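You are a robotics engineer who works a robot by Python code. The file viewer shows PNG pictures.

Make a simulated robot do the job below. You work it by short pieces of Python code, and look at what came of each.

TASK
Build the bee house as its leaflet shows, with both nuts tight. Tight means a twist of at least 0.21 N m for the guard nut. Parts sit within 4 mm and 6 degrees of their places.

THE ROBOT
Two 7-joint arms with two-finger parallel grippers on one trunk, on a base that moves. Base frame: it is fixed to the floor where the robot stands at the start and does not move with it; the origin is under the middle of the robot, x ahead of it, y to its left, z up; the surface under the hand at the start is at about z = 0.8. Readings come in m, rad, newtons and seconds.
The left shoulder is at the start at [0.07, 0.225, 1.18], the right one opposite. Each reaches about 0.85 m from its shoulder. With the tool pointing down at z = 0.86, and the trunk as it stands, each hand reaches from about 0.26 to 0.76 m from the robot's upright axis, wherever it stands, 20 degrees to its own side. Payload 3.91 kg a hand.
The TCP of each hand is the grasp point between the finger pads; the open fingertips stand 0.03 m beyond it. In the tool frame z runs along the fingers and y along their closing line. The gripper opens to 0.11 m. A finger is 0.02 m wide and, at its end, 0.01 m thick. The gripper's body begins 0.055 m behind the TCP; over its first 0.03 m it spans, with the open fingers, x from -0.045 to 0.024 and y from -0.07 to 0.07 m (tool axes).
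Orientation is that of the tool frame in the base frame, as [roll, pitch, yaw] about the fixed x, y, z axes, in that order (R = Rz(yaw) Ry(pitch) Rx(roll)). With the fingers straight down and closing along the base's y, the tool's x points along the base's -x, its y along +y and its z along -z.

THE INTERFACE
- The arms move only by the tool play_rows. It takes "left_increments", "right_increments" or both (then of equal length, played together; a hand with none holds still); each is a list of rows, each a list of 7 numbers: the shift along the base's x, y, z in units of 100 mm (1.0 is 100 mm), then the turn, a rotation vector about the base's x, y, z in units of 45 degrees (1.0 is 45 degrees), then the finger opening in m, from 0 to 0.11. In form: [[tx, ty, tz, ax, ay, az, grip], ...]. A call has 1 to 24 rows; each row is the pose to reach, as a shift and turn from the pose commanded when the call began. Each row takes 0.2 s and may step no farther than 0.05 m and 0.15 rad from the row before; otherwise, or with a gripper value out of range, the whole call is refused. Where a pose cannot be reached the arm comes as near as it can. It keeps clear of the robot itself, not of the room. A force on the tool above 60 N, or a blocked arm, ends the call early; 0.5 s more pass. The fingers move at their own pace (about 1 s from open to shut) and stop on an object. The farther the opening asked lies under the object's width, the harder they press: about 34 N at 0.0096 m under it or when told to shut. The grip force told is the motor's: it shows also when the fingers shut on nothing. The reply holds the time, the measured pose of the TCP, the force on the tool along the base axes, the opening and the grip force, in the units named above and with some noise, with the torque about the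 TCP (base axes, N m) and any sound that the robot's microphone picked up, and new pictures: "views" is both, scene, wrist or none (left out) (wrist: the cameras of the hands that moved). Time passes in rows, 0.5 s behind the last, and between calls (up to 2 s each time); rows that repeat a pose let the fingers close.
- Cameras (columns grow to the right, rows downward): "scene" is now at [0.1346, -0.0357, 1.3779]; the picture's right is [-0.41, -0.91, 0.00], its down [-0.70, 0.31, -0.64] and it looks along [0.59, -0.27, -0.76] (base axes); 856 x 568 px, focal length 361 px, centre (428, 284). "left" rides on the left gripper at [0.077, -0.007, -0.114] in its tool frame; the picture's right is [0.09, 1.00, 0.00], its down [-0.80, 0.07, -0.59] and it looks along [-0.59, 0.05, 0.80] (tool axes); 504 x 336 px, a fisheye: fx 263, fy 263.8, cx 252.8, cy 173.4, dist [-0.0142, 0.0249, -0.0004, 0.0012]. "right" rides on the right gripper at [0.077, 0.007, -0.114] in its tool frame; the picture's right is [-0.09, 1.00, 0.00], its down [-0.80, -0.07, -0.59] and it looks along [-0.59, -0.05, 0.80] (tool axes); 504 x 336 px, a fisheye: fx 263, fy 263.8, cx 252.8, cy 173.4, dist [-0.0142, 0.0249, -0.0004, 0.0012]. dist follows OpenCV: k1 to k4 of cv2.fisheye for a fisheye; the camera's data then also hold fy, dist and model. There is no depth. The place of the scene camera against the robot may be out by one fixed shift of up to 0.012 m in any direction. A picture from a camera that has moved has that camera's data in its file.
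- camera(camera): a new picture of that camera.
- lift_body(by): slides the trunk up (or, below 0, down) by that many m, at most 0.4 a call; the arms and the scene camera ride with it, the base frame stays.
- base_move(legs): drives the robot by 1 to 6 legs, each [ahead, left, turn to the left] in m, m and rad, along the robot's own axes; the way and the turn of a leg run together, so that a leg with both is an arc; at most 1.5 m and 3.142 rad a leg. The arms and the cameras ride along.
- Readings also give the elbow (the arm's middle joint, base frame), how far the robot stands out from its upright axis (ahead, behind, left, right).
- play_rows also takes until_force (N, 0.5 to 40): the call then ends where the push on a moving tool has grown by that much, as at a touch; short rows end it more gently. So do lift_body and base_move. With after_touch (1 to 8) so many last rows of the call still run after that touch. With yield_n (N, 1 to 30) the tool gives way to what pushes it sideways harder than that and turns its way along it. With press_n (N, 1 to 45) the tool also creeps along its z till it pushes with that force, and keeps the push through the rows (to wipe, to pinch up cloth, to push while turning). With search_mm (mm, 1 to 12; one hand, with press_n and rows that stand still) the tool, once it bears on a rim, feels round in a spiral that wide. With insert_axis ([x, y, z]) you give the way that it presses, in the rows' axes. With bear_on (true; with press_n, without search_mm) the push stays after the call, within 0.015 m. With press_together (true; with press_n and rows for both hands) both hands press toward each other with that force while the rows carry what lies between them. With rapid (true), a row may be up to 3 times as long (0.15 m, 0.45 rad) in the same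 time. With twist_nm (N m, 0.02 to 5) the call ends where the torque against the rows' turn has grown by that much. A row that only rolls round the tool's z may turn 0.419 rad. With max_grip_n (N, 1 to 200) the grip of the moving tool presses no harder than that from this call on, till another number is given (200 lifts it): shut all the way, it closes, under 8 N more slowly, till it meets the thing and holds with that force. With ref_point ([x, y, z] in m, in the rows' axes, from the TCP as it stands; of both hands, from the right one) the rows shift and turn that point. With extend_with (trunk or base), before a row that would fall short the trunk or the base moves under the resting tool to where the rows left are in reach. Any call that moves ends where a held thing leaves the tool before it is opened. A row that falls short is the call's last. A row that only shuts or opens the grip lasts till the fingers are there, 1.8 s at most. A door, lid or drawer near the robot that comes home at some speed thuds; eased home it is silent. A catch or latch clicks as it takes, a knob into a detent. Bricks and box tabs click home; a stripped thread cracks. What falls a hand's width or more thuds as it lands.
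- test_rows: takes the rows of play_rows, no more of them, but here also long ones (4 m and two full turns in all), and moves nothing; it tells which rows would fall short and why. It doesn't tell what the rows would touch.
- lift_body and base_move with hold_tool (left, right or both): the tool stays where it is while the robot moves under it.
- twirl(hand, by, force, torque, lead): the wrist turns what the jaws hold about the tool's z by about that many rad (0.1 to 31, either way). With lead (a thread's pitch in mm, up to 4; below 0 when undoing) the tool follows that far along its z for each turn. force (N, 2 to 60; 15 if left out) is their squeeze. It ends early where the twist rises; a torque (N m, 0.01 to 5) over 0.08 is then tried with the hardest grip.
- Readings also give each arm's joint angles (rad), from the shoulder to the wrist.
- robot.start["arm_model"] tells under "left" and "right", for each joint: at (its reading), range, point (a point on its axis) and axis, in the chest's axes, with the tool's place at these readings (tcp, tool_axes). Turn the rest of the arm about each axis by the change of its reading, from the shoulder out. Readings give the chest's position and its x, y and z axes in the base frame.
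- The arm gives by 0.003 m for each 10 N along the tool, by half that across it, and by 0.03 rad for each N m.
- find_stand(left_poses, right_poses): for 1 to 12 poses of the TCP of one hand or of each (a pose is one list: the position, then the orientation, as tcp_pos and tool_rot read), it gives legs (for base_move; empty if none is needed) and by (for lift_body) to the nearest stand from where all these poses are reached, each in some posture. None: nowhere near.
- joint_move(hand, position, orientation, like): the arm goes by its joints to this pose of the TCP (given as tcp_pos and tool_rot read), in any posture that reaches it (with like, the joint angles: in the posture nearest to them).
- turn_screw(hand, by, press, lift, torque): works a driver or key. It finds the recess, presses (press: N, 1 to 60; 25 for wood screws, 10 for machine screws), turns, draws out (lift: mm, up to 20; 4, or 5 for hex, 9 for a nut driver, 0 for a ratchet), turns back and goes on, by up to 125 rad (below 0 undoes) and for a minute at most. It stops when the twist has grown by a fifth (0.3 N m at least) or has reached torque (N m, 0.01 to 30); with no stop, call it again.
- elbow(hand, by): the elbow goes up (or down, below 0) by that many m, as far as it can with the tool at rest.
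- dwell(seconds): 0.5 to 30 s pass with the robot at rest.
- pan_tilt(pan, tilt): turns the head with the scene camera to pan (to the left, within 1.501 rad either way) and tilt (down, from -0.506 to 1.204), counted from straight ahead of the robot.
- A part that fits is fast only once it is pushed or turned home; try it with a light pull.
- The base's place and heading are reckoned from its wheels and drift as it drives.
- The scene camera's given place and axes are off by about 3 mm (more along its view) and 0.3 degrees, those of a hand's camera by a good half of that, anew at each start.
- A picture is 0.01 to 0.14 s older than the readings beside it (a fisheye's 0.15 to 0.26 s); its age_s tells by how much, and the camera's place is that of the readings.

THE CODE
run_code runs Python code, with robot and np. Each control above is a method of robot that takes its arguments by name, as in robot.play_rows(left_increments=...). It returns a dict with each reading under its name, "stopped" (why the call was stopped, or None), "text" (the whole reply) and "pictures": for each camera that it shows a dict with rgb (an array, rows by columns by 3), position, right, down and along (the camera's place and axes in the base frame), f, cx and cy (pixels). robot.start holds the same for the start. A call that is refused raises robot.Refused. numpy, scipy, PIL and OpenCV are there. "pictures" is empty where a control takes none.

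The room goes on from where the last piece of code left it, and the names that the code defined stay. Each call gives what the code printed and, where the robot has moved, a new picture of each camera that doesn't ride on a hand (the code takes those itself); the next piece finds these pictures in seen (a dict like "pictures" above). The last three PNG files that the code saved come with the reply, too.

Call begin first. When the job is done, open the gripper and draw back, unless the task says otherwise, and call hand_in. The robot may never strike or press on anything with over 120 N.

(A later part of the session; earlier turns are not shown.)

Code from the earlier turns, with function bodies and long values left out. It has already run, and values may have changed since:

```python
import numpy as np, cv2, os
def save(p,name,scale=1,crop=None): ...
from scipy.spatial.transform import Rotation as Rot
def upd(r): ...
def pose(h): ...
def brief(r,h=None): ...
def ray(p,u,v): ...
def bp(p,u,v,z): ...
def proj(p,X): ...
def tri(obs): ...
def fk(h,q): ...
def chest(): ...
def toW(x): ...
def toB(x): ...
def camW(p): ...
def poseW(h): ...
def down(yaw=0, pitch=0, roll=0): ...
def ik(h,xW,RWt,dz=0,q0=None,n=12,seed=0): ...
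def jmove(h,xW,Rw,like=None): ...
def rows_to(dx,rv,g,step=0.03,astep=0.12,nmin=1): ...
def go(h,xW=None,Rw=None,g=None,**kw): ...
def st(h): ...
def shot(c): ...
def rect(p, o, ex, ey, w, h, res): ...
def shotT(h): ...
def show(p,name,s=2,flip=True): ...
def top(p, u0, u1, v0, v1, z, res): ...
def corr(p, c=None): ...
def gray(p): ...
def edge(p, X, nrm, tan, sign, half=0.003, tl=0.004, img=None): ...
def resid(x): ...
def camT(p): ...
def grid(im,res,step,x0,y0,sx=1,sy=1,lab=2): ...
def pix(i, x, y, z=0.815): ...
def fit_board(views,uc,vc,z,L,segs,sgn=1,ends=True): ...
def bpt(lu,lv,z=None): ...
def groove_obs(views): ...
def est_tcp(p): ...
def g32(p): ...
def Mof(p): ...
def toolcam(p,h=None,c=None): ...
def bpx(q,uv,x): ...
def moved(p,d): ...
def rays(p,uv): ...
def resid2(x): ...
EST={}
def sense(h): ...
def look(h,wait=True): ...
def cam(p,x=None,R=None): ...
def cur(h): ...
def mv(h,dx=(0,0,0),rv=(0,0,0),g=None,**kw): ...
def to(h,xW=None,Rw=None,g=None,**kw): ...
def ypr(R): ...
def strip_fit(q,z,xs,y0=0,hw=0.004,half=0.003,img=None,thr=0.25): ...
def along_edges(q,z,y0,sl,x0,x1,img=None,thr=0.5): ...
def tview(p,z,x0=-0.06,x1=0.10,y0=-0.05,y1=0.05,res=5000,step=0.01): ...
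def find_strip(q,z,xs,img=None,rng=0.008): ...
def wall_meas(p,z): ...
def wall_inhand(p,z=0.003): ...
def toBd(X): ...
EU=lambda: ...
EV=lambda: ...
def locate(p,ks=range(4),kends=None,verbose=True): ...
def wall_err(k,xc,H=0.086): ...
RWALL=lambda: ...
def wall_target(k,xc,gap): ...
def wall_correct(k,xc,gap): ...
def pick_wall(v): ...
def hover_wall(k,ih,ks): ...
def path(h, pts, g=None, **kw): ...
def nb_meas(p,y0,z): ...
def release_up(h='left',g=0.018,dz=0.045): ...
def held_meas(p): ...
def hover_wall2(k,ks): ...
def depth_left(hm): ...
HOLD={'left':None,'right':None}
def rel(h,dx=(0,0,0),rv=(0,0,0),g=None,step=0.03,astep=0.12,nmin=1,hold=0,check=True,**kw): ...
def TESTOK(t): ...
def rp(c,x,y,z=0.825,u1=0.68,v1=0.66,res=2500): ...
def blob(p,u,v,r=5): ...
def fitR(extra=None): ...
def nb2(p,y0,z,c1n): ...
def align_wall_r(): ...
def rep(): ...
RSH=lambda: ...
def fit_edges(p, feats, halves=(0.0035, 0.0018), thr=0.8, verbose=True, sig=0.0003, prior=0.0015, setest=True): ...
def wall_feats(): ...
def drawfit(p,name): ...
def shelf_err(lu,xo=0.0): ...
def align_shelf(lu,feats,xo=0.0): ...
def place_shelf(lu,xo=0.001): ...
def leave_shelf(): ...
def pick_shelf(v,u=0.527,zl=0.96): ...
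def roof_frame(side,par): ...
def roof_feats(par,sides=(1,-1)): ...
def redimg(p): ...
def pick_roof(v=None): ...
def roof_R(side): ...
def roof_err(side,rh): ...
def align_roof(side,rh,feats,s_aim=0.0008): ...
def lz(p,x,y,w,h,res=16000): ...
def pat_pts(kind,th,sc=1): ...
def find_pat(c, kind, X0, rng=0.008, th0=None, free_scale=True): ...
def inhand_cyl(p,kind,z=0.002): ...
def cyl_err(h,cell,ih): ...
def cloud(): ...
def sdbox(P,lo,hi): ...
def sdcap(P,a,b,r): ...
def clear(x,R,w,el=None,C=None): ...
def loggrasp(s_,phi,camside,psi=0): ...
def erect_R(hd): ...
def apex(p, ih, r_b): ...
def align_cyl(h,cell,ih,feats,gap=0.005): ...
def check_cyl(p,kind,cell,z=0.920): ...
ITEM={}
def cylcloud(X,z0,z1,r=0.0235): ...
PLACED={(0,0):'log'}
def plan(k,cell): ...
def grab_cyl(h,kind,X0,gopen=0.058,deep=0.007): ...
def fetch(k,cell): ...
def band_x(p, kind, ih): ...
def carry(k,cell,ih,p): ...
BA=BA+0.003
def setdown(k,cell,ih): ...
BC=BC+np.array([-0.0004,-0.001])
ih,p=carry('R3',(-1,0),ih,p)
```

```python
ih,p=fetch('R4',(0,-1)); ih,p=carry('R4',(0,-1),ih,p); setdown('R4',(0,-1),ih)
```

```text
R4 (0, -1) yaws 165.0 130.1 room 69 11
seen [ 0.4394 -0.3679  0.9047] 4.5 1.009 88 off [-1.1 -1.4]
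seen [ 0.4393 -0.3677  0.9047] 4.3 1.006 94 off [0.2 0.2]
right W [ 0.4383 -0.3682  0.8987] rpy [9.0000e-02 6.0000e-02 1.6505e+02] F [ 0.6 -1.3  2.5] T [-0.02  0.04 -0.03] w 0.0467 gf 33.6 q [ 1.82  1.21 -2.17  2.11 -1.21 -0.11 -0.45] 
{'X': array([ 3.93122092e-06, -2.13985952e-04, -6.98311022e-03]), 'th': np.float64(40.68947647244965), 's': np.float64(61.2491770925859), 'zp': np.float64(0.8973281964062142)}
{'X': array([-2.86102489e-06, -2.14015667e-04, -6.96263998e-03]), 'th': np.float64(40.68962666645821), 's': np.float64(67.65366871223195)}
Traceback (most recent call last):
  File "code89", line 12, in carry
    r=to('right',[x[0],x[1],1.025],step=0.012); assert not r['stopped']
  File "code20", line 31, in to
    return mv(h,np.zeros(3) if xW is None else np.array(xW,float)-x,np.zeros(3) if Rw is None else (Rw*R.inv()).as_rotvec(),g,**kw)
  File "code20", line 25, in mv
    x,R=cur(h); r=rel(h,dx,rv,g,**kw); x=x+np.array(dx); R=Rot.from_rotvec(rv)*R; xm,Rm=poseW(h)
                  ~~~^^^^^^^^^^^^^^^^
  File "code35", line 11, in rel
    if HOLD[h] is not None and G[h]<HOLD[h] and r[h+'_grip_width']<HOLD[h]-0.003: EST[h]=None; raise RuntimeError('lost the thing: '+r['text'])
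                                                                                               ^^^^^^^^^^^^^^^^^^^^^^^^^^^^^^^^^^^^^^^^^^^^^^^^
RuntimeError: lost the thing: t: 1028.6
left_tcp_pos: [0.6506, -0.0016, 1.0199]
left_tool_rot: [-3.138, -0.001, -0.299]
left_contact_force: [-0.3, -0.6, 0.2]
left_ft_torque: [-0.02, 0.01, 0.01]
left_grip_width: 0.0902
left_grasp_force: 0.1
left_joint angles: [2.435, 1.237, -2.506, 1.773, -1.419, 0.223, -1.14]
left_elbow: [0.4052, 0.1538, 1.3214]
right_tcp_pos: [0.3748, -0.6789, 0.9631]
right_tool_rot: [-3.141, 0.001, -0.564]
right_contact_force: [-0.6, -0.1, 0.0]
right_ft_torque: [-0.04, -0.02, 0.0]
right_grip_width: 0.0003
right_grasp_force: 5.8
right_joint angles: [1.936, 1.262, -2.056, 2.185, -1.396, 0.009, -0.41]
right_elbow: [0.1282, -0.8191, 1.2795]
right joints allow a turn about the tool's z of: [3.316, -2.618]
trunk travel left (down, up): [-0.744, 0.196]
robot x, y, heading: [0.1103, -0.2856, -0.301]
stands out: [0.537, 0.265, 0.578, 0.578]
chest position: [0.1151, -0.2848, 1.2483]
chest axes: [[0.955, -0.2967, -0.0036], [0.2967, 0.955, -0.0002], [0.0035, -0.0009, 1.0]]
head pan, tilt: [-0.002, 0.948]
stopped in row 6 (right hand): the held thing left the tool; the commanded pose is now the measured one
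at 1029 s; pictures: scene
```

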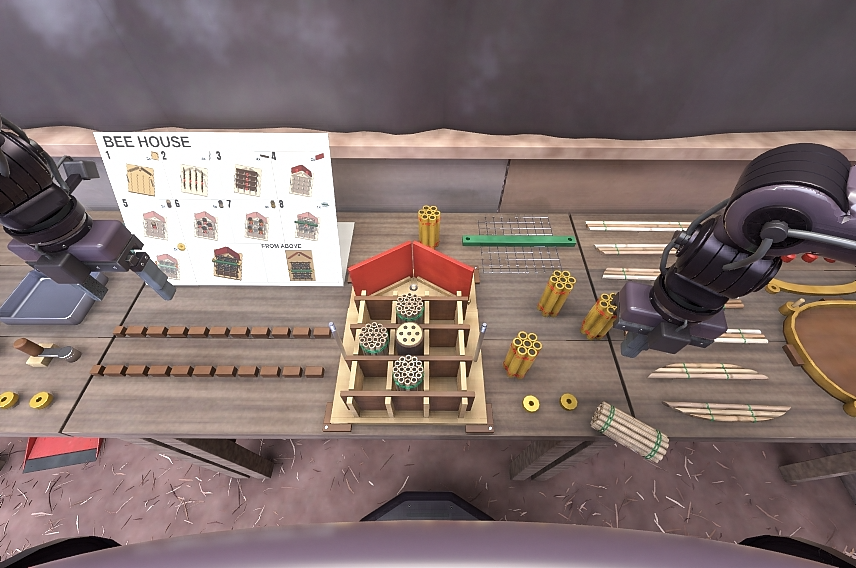

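```python
HOLD['right']=None; EST['right']=None
r=upd(robot.dwell(seconds=2)); print(r['text'][-300:])
r=upd(robot.pan_tilt(pan=-0.8,tilt=1.1)); save(r['pictures']['scene'],'a.png',1.5)
mv('right',g=0.11,hold=5); p=look('right'); show(p,'b.png',2,False)
```

```text
vel left (down, up): [-0.744, 0.196]
robot x, y, heading: [0.1103, -0.2856, -0.301]
stands out: [0.536, 0.265, 0.578, 0.578]
chest position: [0.1148, -0.2846, 1.2482]
chest axes: [[0.955, -0.2967, -0.0033], [0.2967, 0.955, -0.0004], [0.0032, -0.0006, 1.0]]
head pan, tilt: [-0.002, 0.948]
heard: thud
at 1037 s; pictures: scene, a.png, b.png
```

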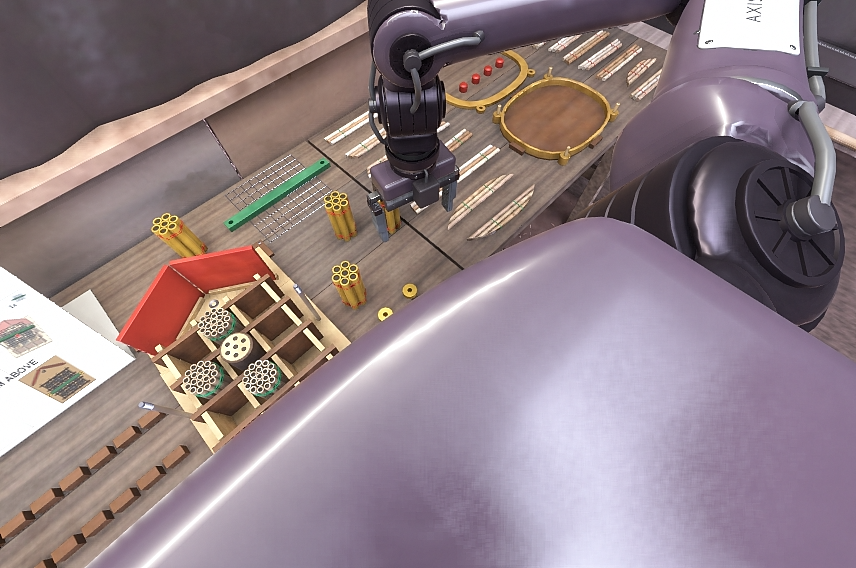

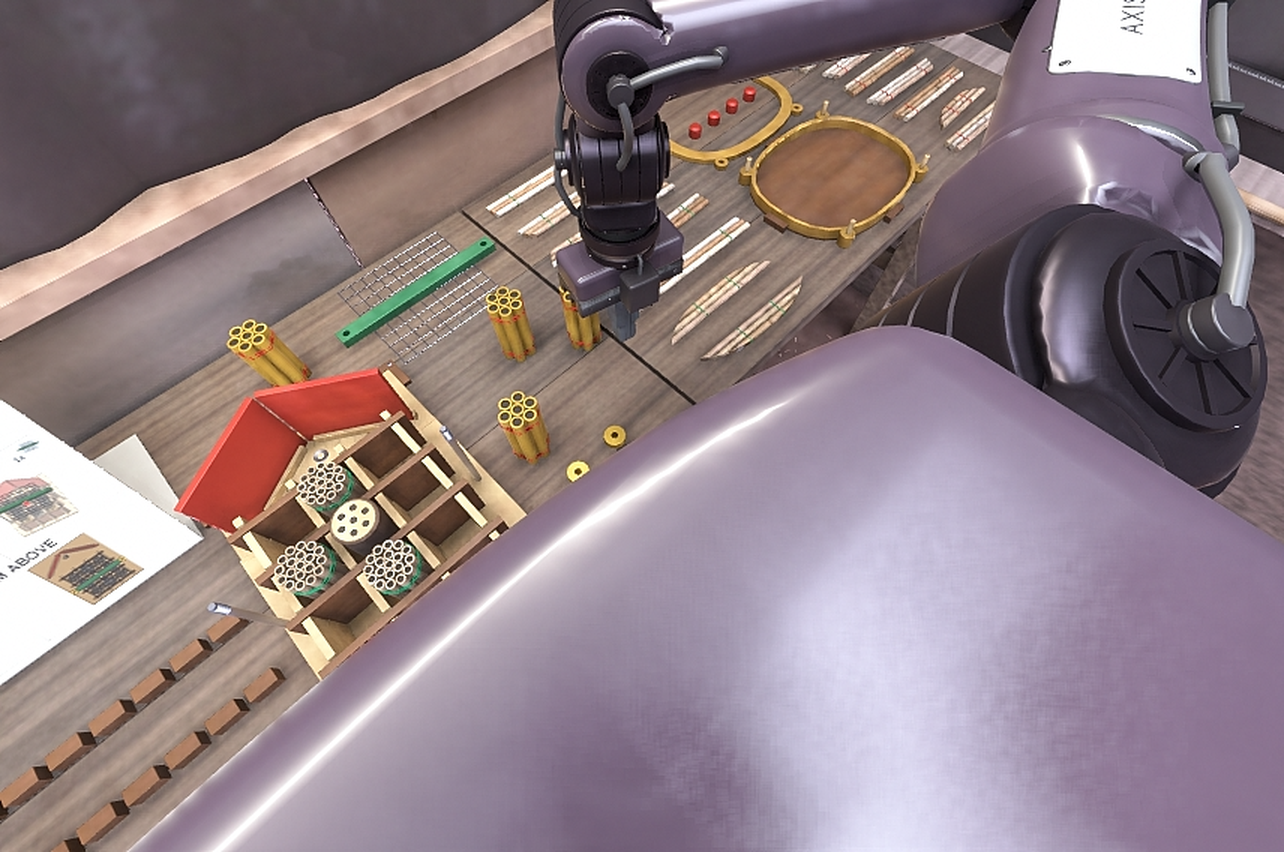

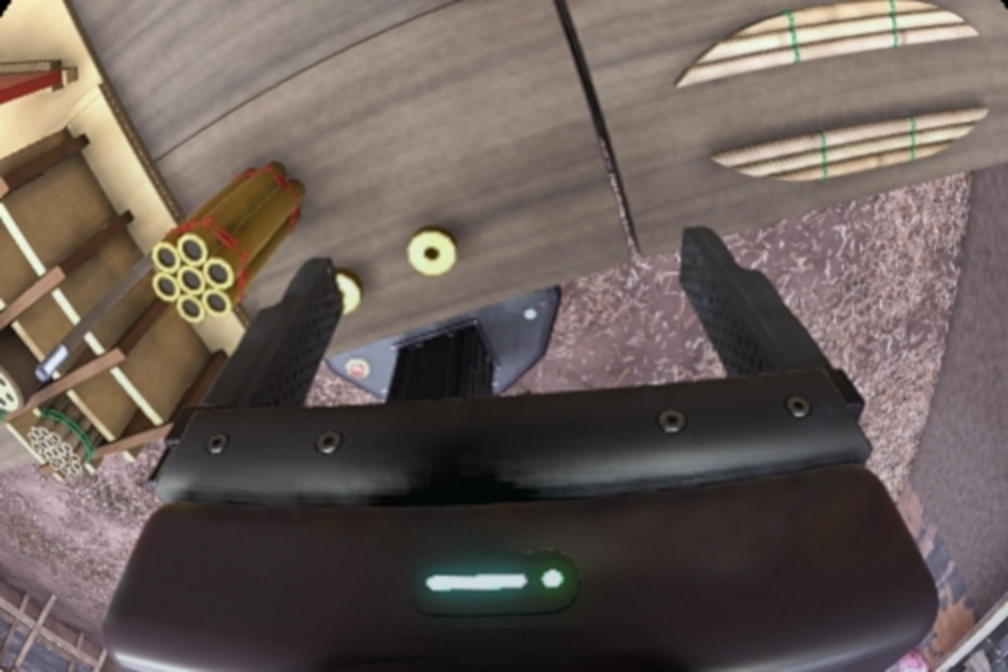

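```python
to('right',[0.40,-0.42,1.0],down(180,0)); st('right')
try:
    to('right',[0.33,-0.45,1.0],Rot.from_euler('y',15,degrees=True)*down(180)); st('right')
except Exception as e: print(e)
p=look('right'); show(p,'a.png',2.5,False); pF1=p
r=upd(robot.pan_tilt(pan=-0.3,tilt=0.8)); save(r['pictures']['scene'],'b.png',1.5)
```

```text
Traceback (most recent call last):
  File "code95", line 2, in <module>
    to('right',[0.40,-0.42,1.0],down(180,0)); st('right')
    ~~^^^^^^^^^^^^^^^^^^^^^^^^^^^^^^^^^^^^^^
  File "code20", line 31, in to
    return mv(h,np.zeros(3) if xW is None else np.array(xW,float)-x,np.zeros(3) if Rw is None else (Rw*R.inv()).as_rotvec(),g,**kw)
  File "code20", line 25, in mv
    x,R=cur(h); r=rel(h,dx,rv,g,**kw); x=x+np.array(dx); R=Rot.from_rotvec(rv)*R; xm,Rm=poseW(h)
                  ~~~^^^^^^^^^^^^^^^^
  File "code35", line 8, in rel
    if 'short' in t['text'] and not TESTOK(t): raise RuntimeError('test_rows: '+t['text'])
                                               ^^^^^^^^^^^^^^^^^^^^^^^^^^^^^^^^^^^^^^^^^^^
RuntimeError: test_rows: right hand would fall short: row 4 (row 4: joint 3, 5 at its end (1 is at the shoulder); short by 0.017 m and 0.052 rad; another posture of the arm reaches the last pose; with extend_with the robot looks for a place from which the rows are in reach)
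at 1037 s; pictures: scene
```

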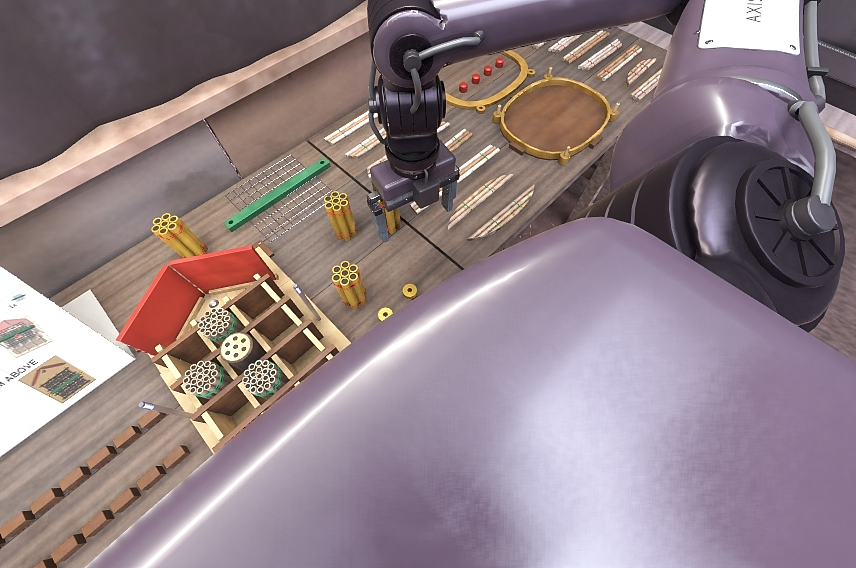

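```python
to('right',[0.33,-0.40,0.93],down(180)); st('right')
p=look('right'); show(p,'a.png',2.5,False); pF1=p
try:
    to('right',[0.29,-0.40,0.93],Rot.from_euler('y',20,degrees=True)*down(180)); st('right')
    p=look('right'); show(p,'c.png',2.5,False); pF2=p
except Exception as e: print(e)
r=upd(robot.pan_tilt(pan=-0.3,tilt=0.8)); save(r['pictures']['scene'],'b.png',1.5)
```

```text
right W [ 0.3292 -0.3986  0.9317] rpy [-2.6000e-01  1.7000e-01  1.7989e+02] F [ 0.3 -0.6 -0.4] T [-0.    0.01  0.  ] w 0.1096 gf 0.0 q [ 1.85  1.71 -2.08  2.45 -1.44 -0.2  -0.83] 
right W [ 0.2892 -0.3997  0.9304] rpy [ 1.5000e-01 -2.0000e+01 -1.7989e+02] F [0.1 0.1 0.2] T [-0.03  0.01  0.  ] w 0.1096 gf 0.0 q [-0.49  1.93  0.04  2.37 -1.25  0.17 -0.71]
at 1045 s; pictures: scene, a.png, c.png, b.png
```

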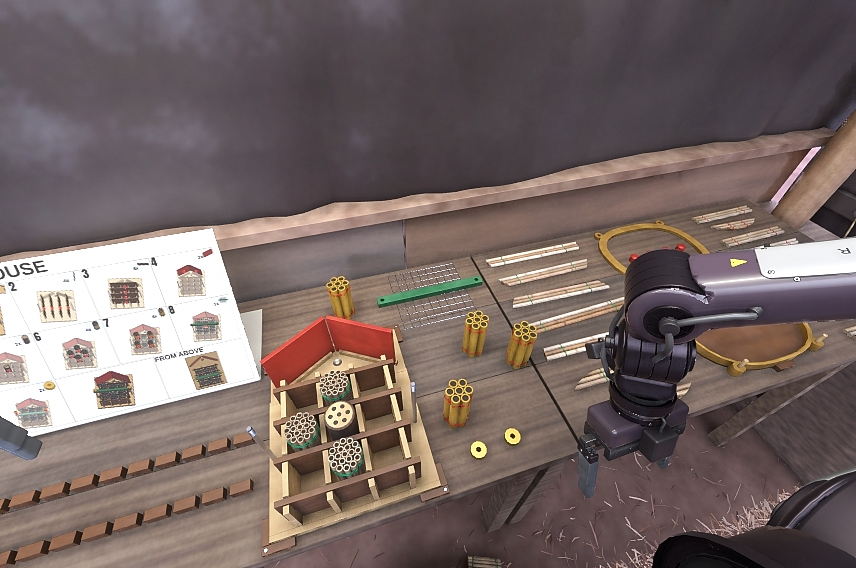

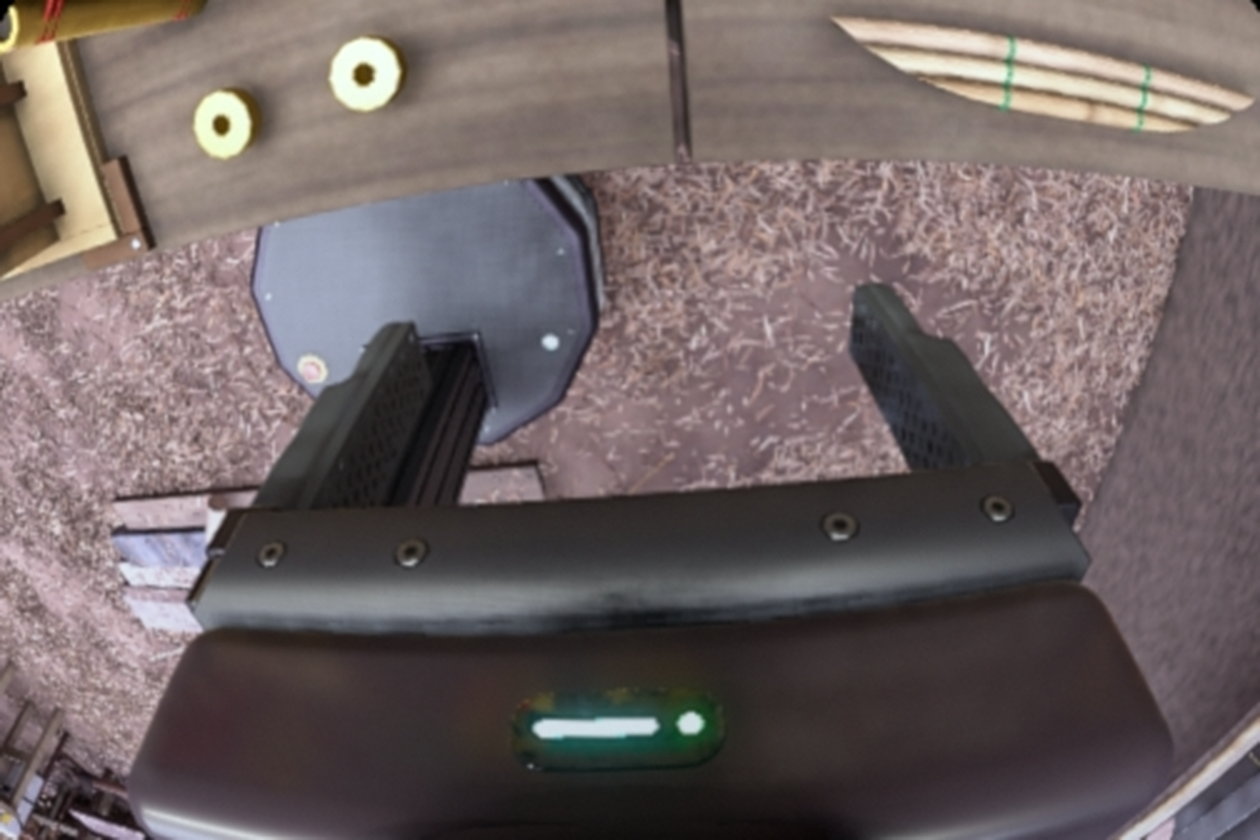

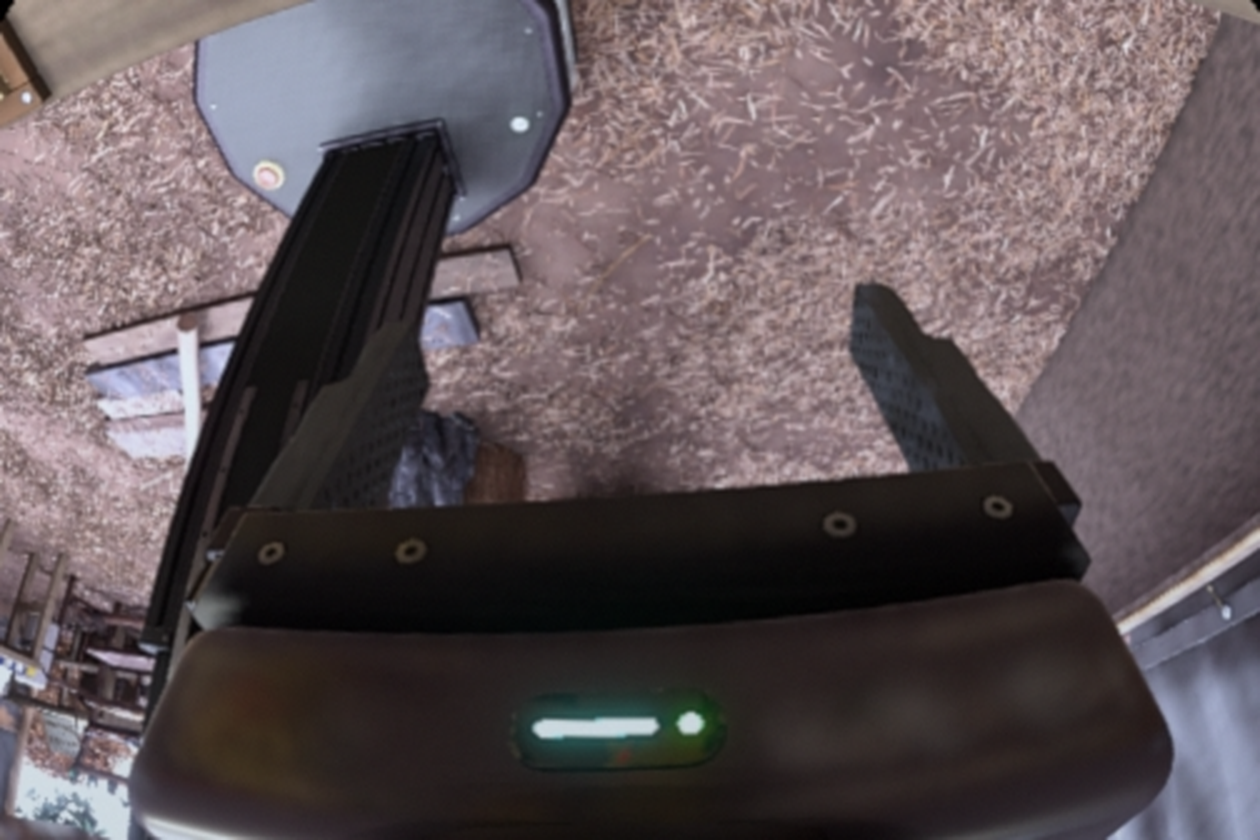

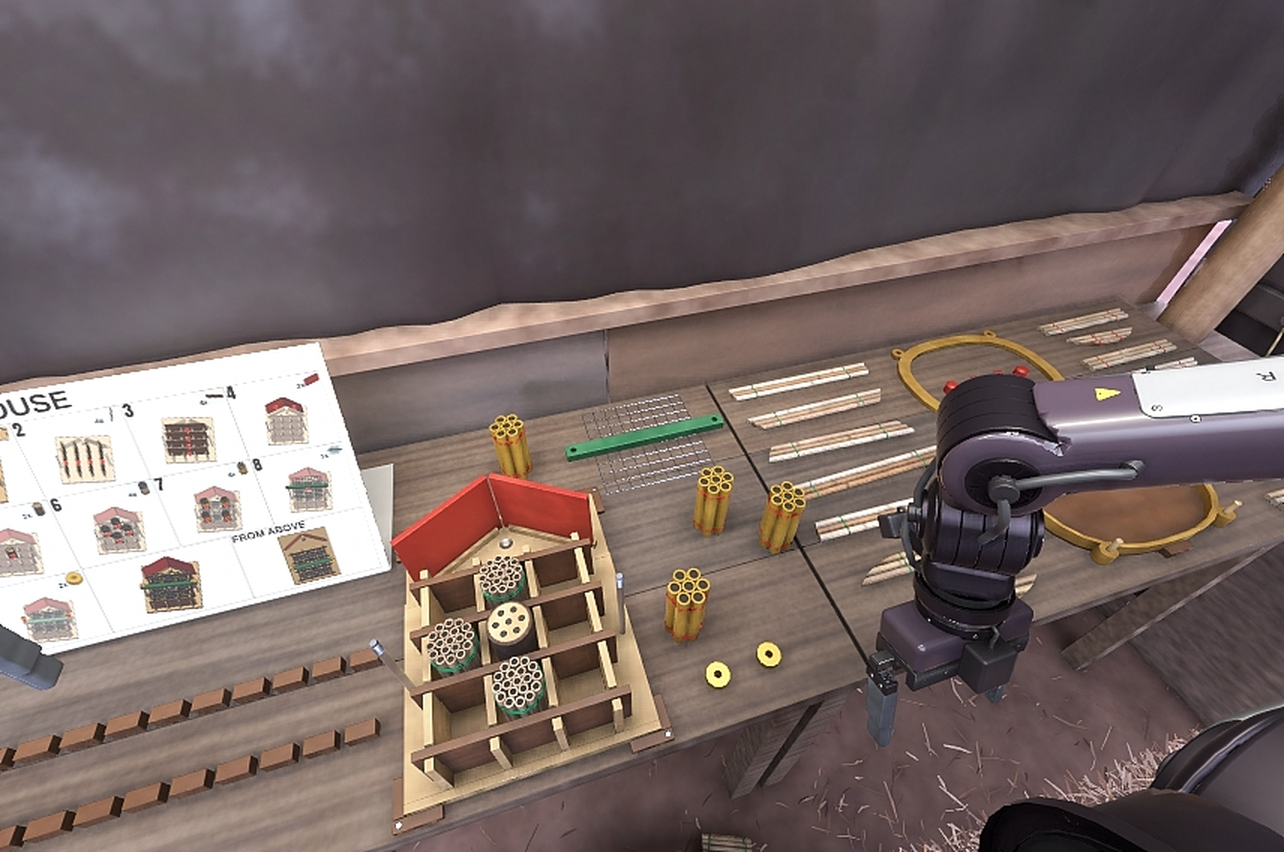

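```python
print(bp(camW(seen['scene']),485,562,0.023))
r=robot.pan_tilt(pan=-0.4,tilt=1.2)
print(r['text'])
p=r['pictures']['scene']
from PIL import Image
Image.fromarray(p['rgb']).resize((1712,1136),Image.LANCZOS).save('/tmp/a.png')
```

```text
[ 0.30856349 -0.31572792  0.023     ]
t: 1046.1
left_tcp_pos: [0.6502, -0.0014, 1.02]
left_tool_rot: [-3.138, -0.002, -0.299]
left_contact_force: [-0.1, 0.8, 0.5]
left_ft_torque: [0.0, 0.02, 0.0]
left_grip_width: 0.0902
left_grasp_force: 0.1
left_joint angles: [2.424, 1.239, -2.492, 1.77, -1.424, 0.22, -1.141]
left_elbow: [0.406, 0.1532, 1.3209]
right_tcp_pos: [0.223, -0.6658, 0.9304]
right_tool_rot: [3.141, 0.347, -0.298]
right_contact_force: [0.2, -0.4, 0.1]
right_ft_torque: [0.0, -0.01, 0.0]
right_grip_width: 0.1096
right_grasp_force: 0.1
right_joint angles: [-0.485, 1.927, 0.044, 2.374, -1.244, 0.169, -0.709]
right_elbow: [0.0906, -0.8069, 1.3343]
trunk travel left (down, up): [-0.744, 0.196]
robot x, y, heading: [0.1103, -0.2856, -0.301]
stands out: [0.536, 0.265, 0.578, 0.585]
chest position: [0.1143, -0.2849, 1.2486]
chest axes: [[0.955, -0.2967, -0.0029], [0.2967, 0.955, -0.0003], [0.0028, -0.0006, 1.0]]
head pan, tilt: [-0.4, 1.201]
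at 1046 s; pictures: scene, a.png
```

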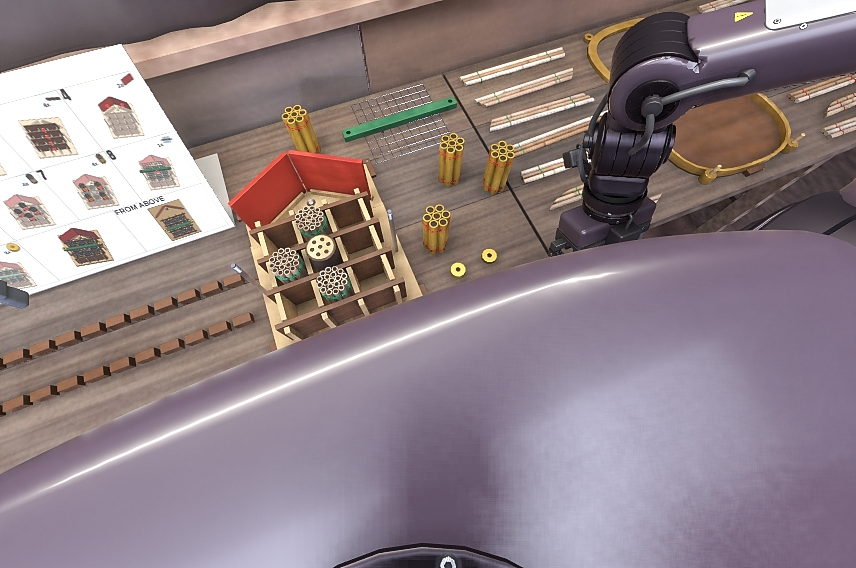

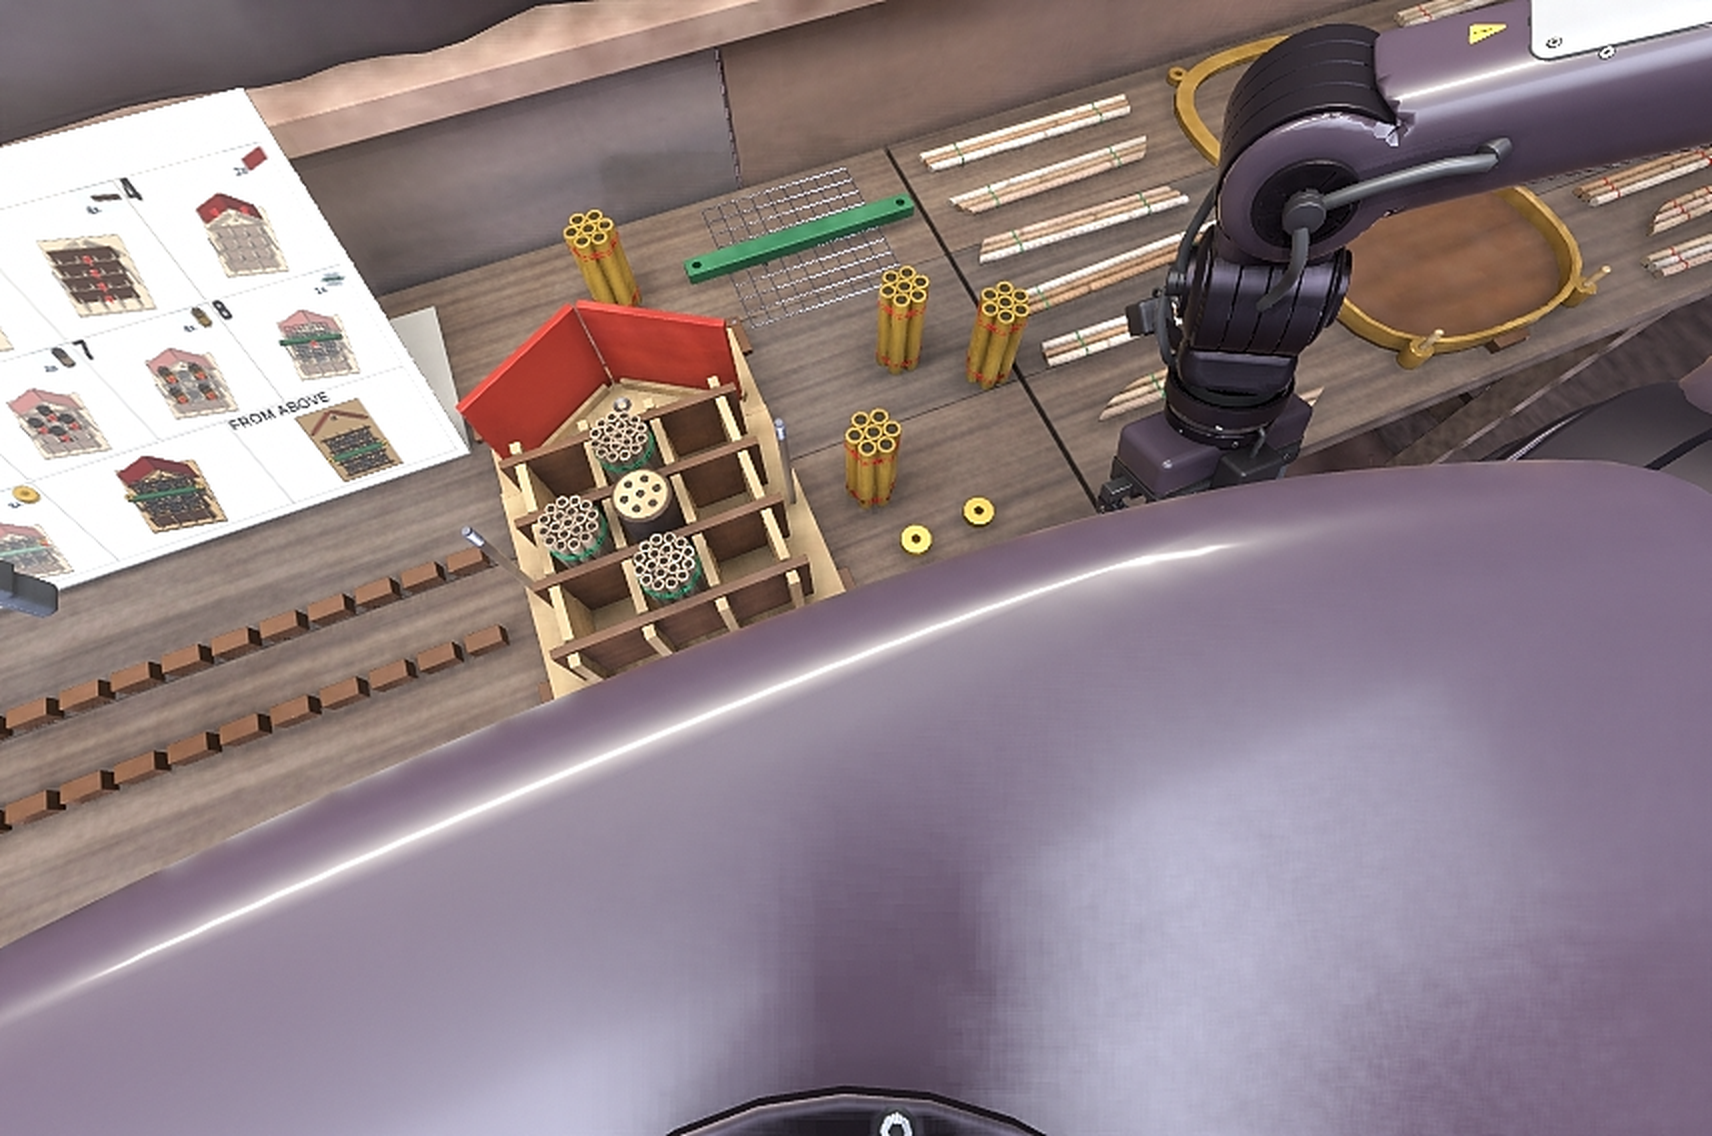

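```python
upd(r)
r=upd(robot.pan_tilt(pan=-0.3,tilt=0.8))
ps=camW(r['pictures']['scene'])
p=look('right'); save(p,'/tmp/r.png',2.5)
c=cam(p); print(c['position'],c['along'],c['right'],c['down'])
print(proj(c,np.array([0.309,-0.316,0.023])))
save(ps,'/tmp/s.png',4,crop=(380,440,640,568))
```

```text
[ 0.40173803 -0.40576589  1.01625444] [-0.83118445  0.04791256 -0.55392851] [-0.07805565 -0.99646896  0.03093407] [-0.55049044  0.06894917  0.83198936]
[[218.69634655 -59.5659744 ]]
at 1048 s; pictures: scene, r.png, s.png
```

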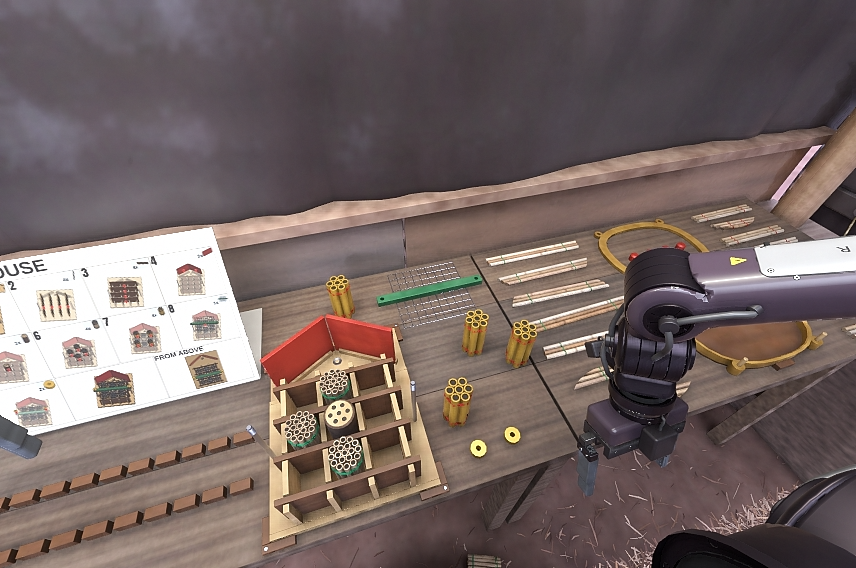

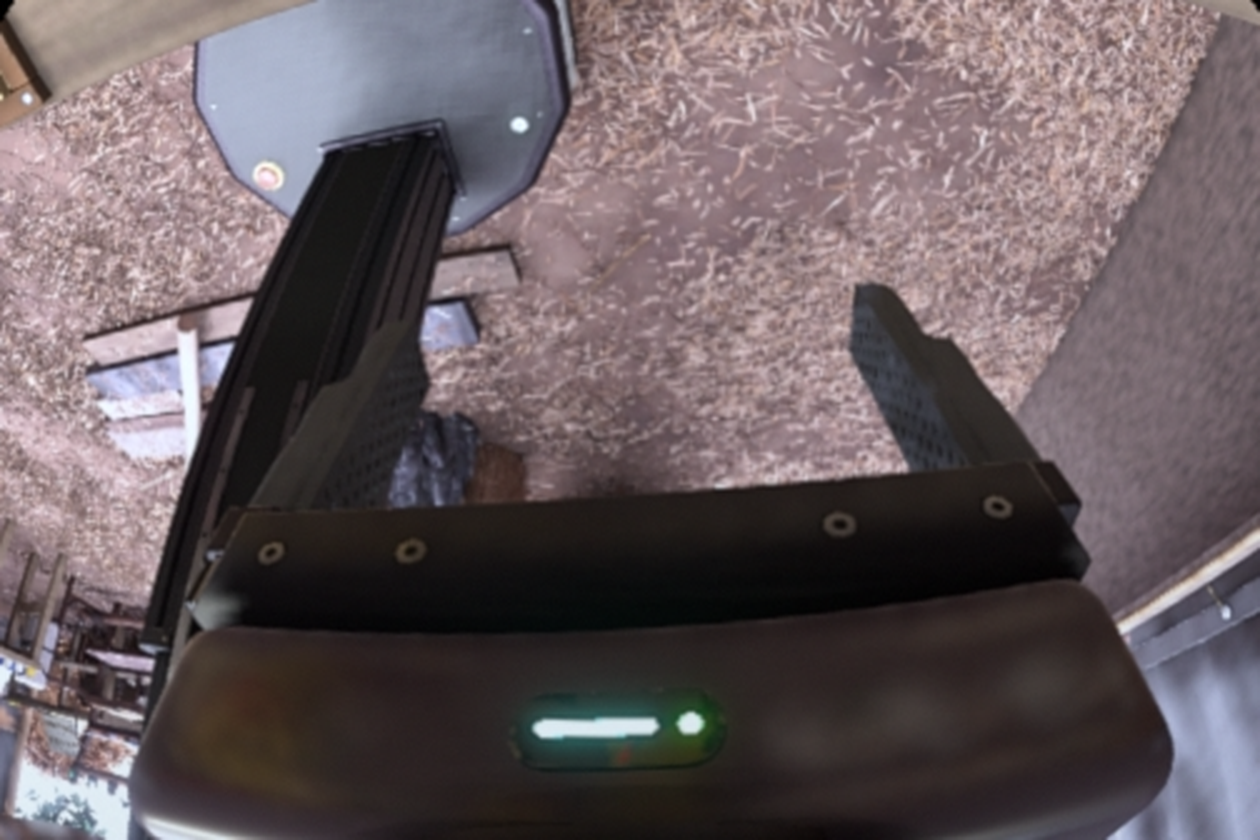

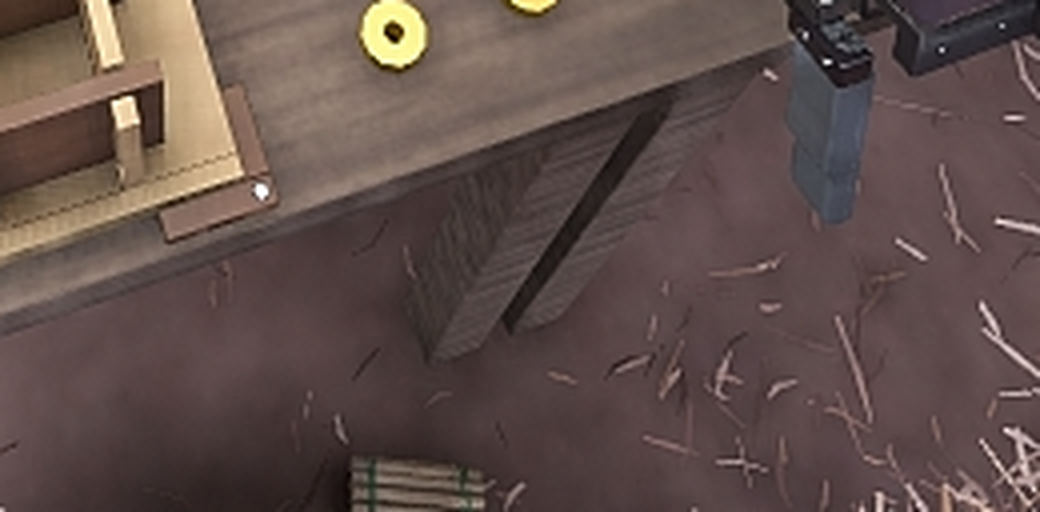

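```python
im=top(c,-2.0,0.6,-1.6,1.2,0.0,400)
Image.fromarray(grid(im,400,0.1,1.2,0.6,-1,-1,2)).save('/tmp/a.png')
im=top(ps,0.1,0.9,-0.9,0.1,0.0,1000)
Image.fromarray(grid(im,1000,0.05,0.1,0.9,-1,-1,2)).save('/tmp/b.png')
print(robot.start['arm_model']['right'])
```

```text
{'at': [0.08029, 2.25689, -0.04765, 1.76139, -1.46677, 0.67893, 1.75458], 'range': [[-1.15192, 2.96706], [-0.40143, 2.56563], [-2.56563, 2.56563], [0.03491, 2.51327], [-1.46608, 1.46608], [-2.00713, 2.00713], [-3.00197, 3.00197]], 'point': [[0.0642, -0.1545, 0.0004], [0.0642, -0.2245, 0.0004], [0.0594, -0.2941, 0.0572], [0.068, -0.4572, 0.1908], [0.353, -0.4391, 0.1828], [0.3621, -0.4854, 0.1245], [0.3626, -0.4855, 0.0695]], 'axis': [[0.0, -1.0, 0.0004], [-0.9964, 0.0, -0.0851], [-0.0539, -0.7735, 0.6315], [-0.0183, 0.6331, 0.7739], [0.1363, -0.7652, 0.6292], [0.9832, 0.1821, 0.0085], [0.0086, -0.0001, -1.0]], 'slides': [False, False, False, False, False, False, False], 'tcp': [0.3637, -0.4855, -0.0655], 'tool_axes': [[-1.0, 0.0007, -0.0086], [0.0007, 1.0, -0.0001], [0.0086, -0.0001, -1.0]]}
at 1048 s; pictures: a.png, b.png
```

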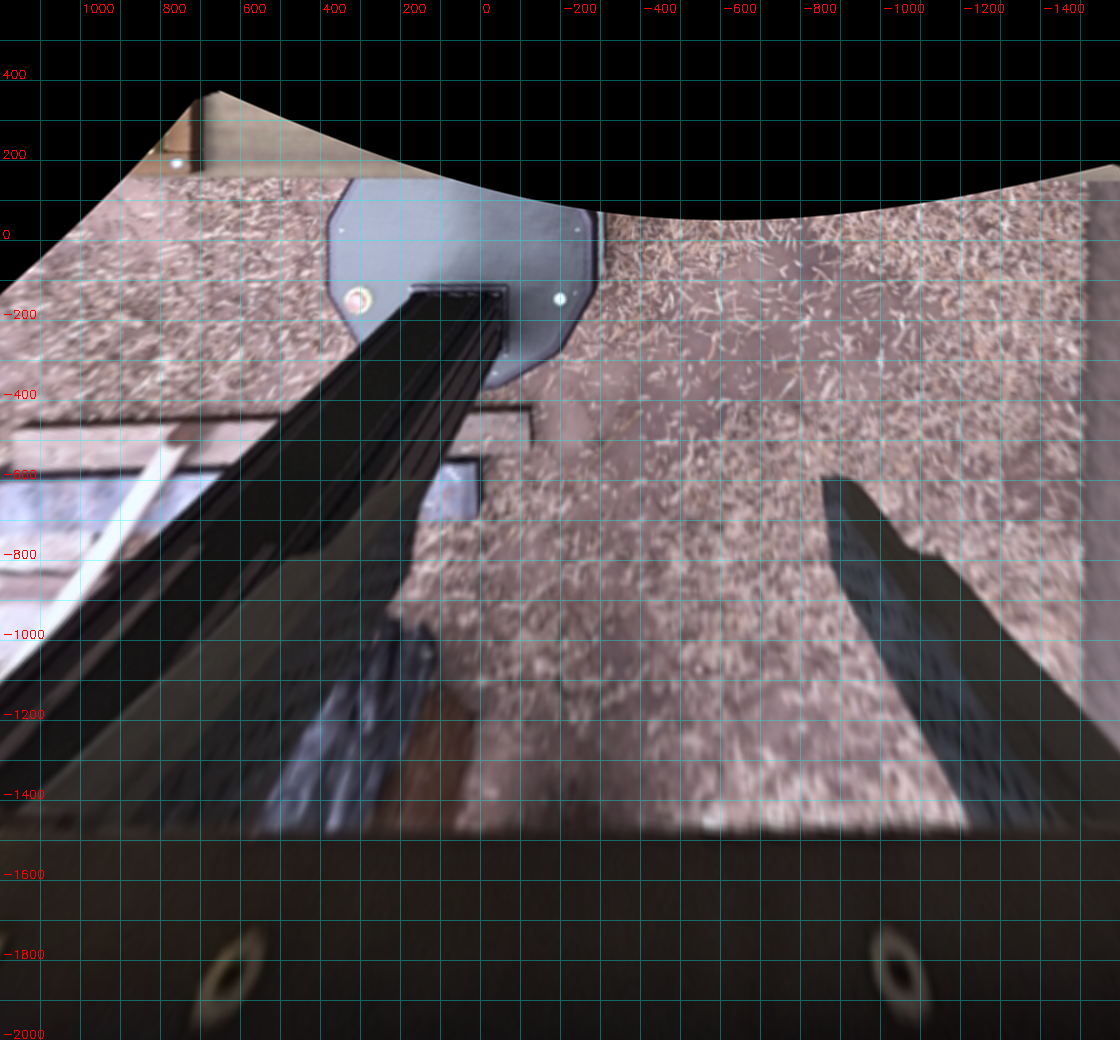

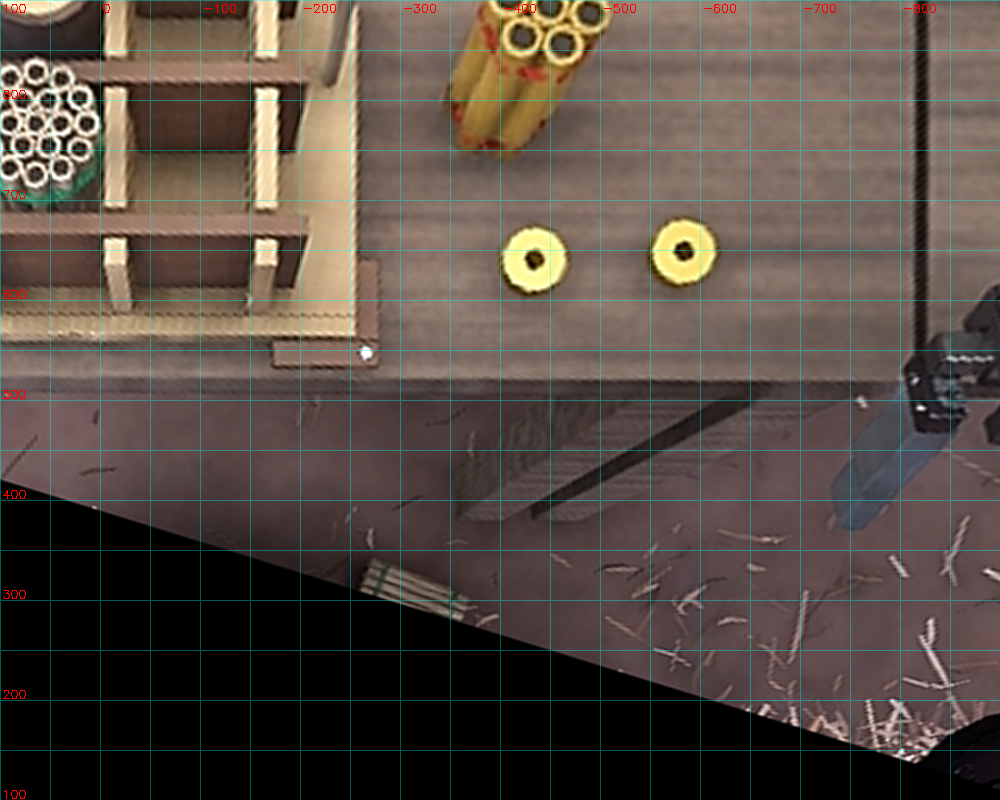

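```python
ims=[]
for pan in [1.3,-1.3]:
    r=upd(robot.pan_tilt(pan=pan,tilt=0.75)); ims.append(r['pictures']['scene']['rgb']); 
    if pan>0: pL=camW(r['pictures']['scene'])
    else: pR=camW(r['pictures']['scene'])
Image.fromarray(np.vstack(ims).astype(np.uint8)).save('/tmp/a.png')
r=upd(robot.pan_tilt(pan=-0.4,tilt=0.8))
```

```text
at 1054 s; pictures: scene, a.png
```

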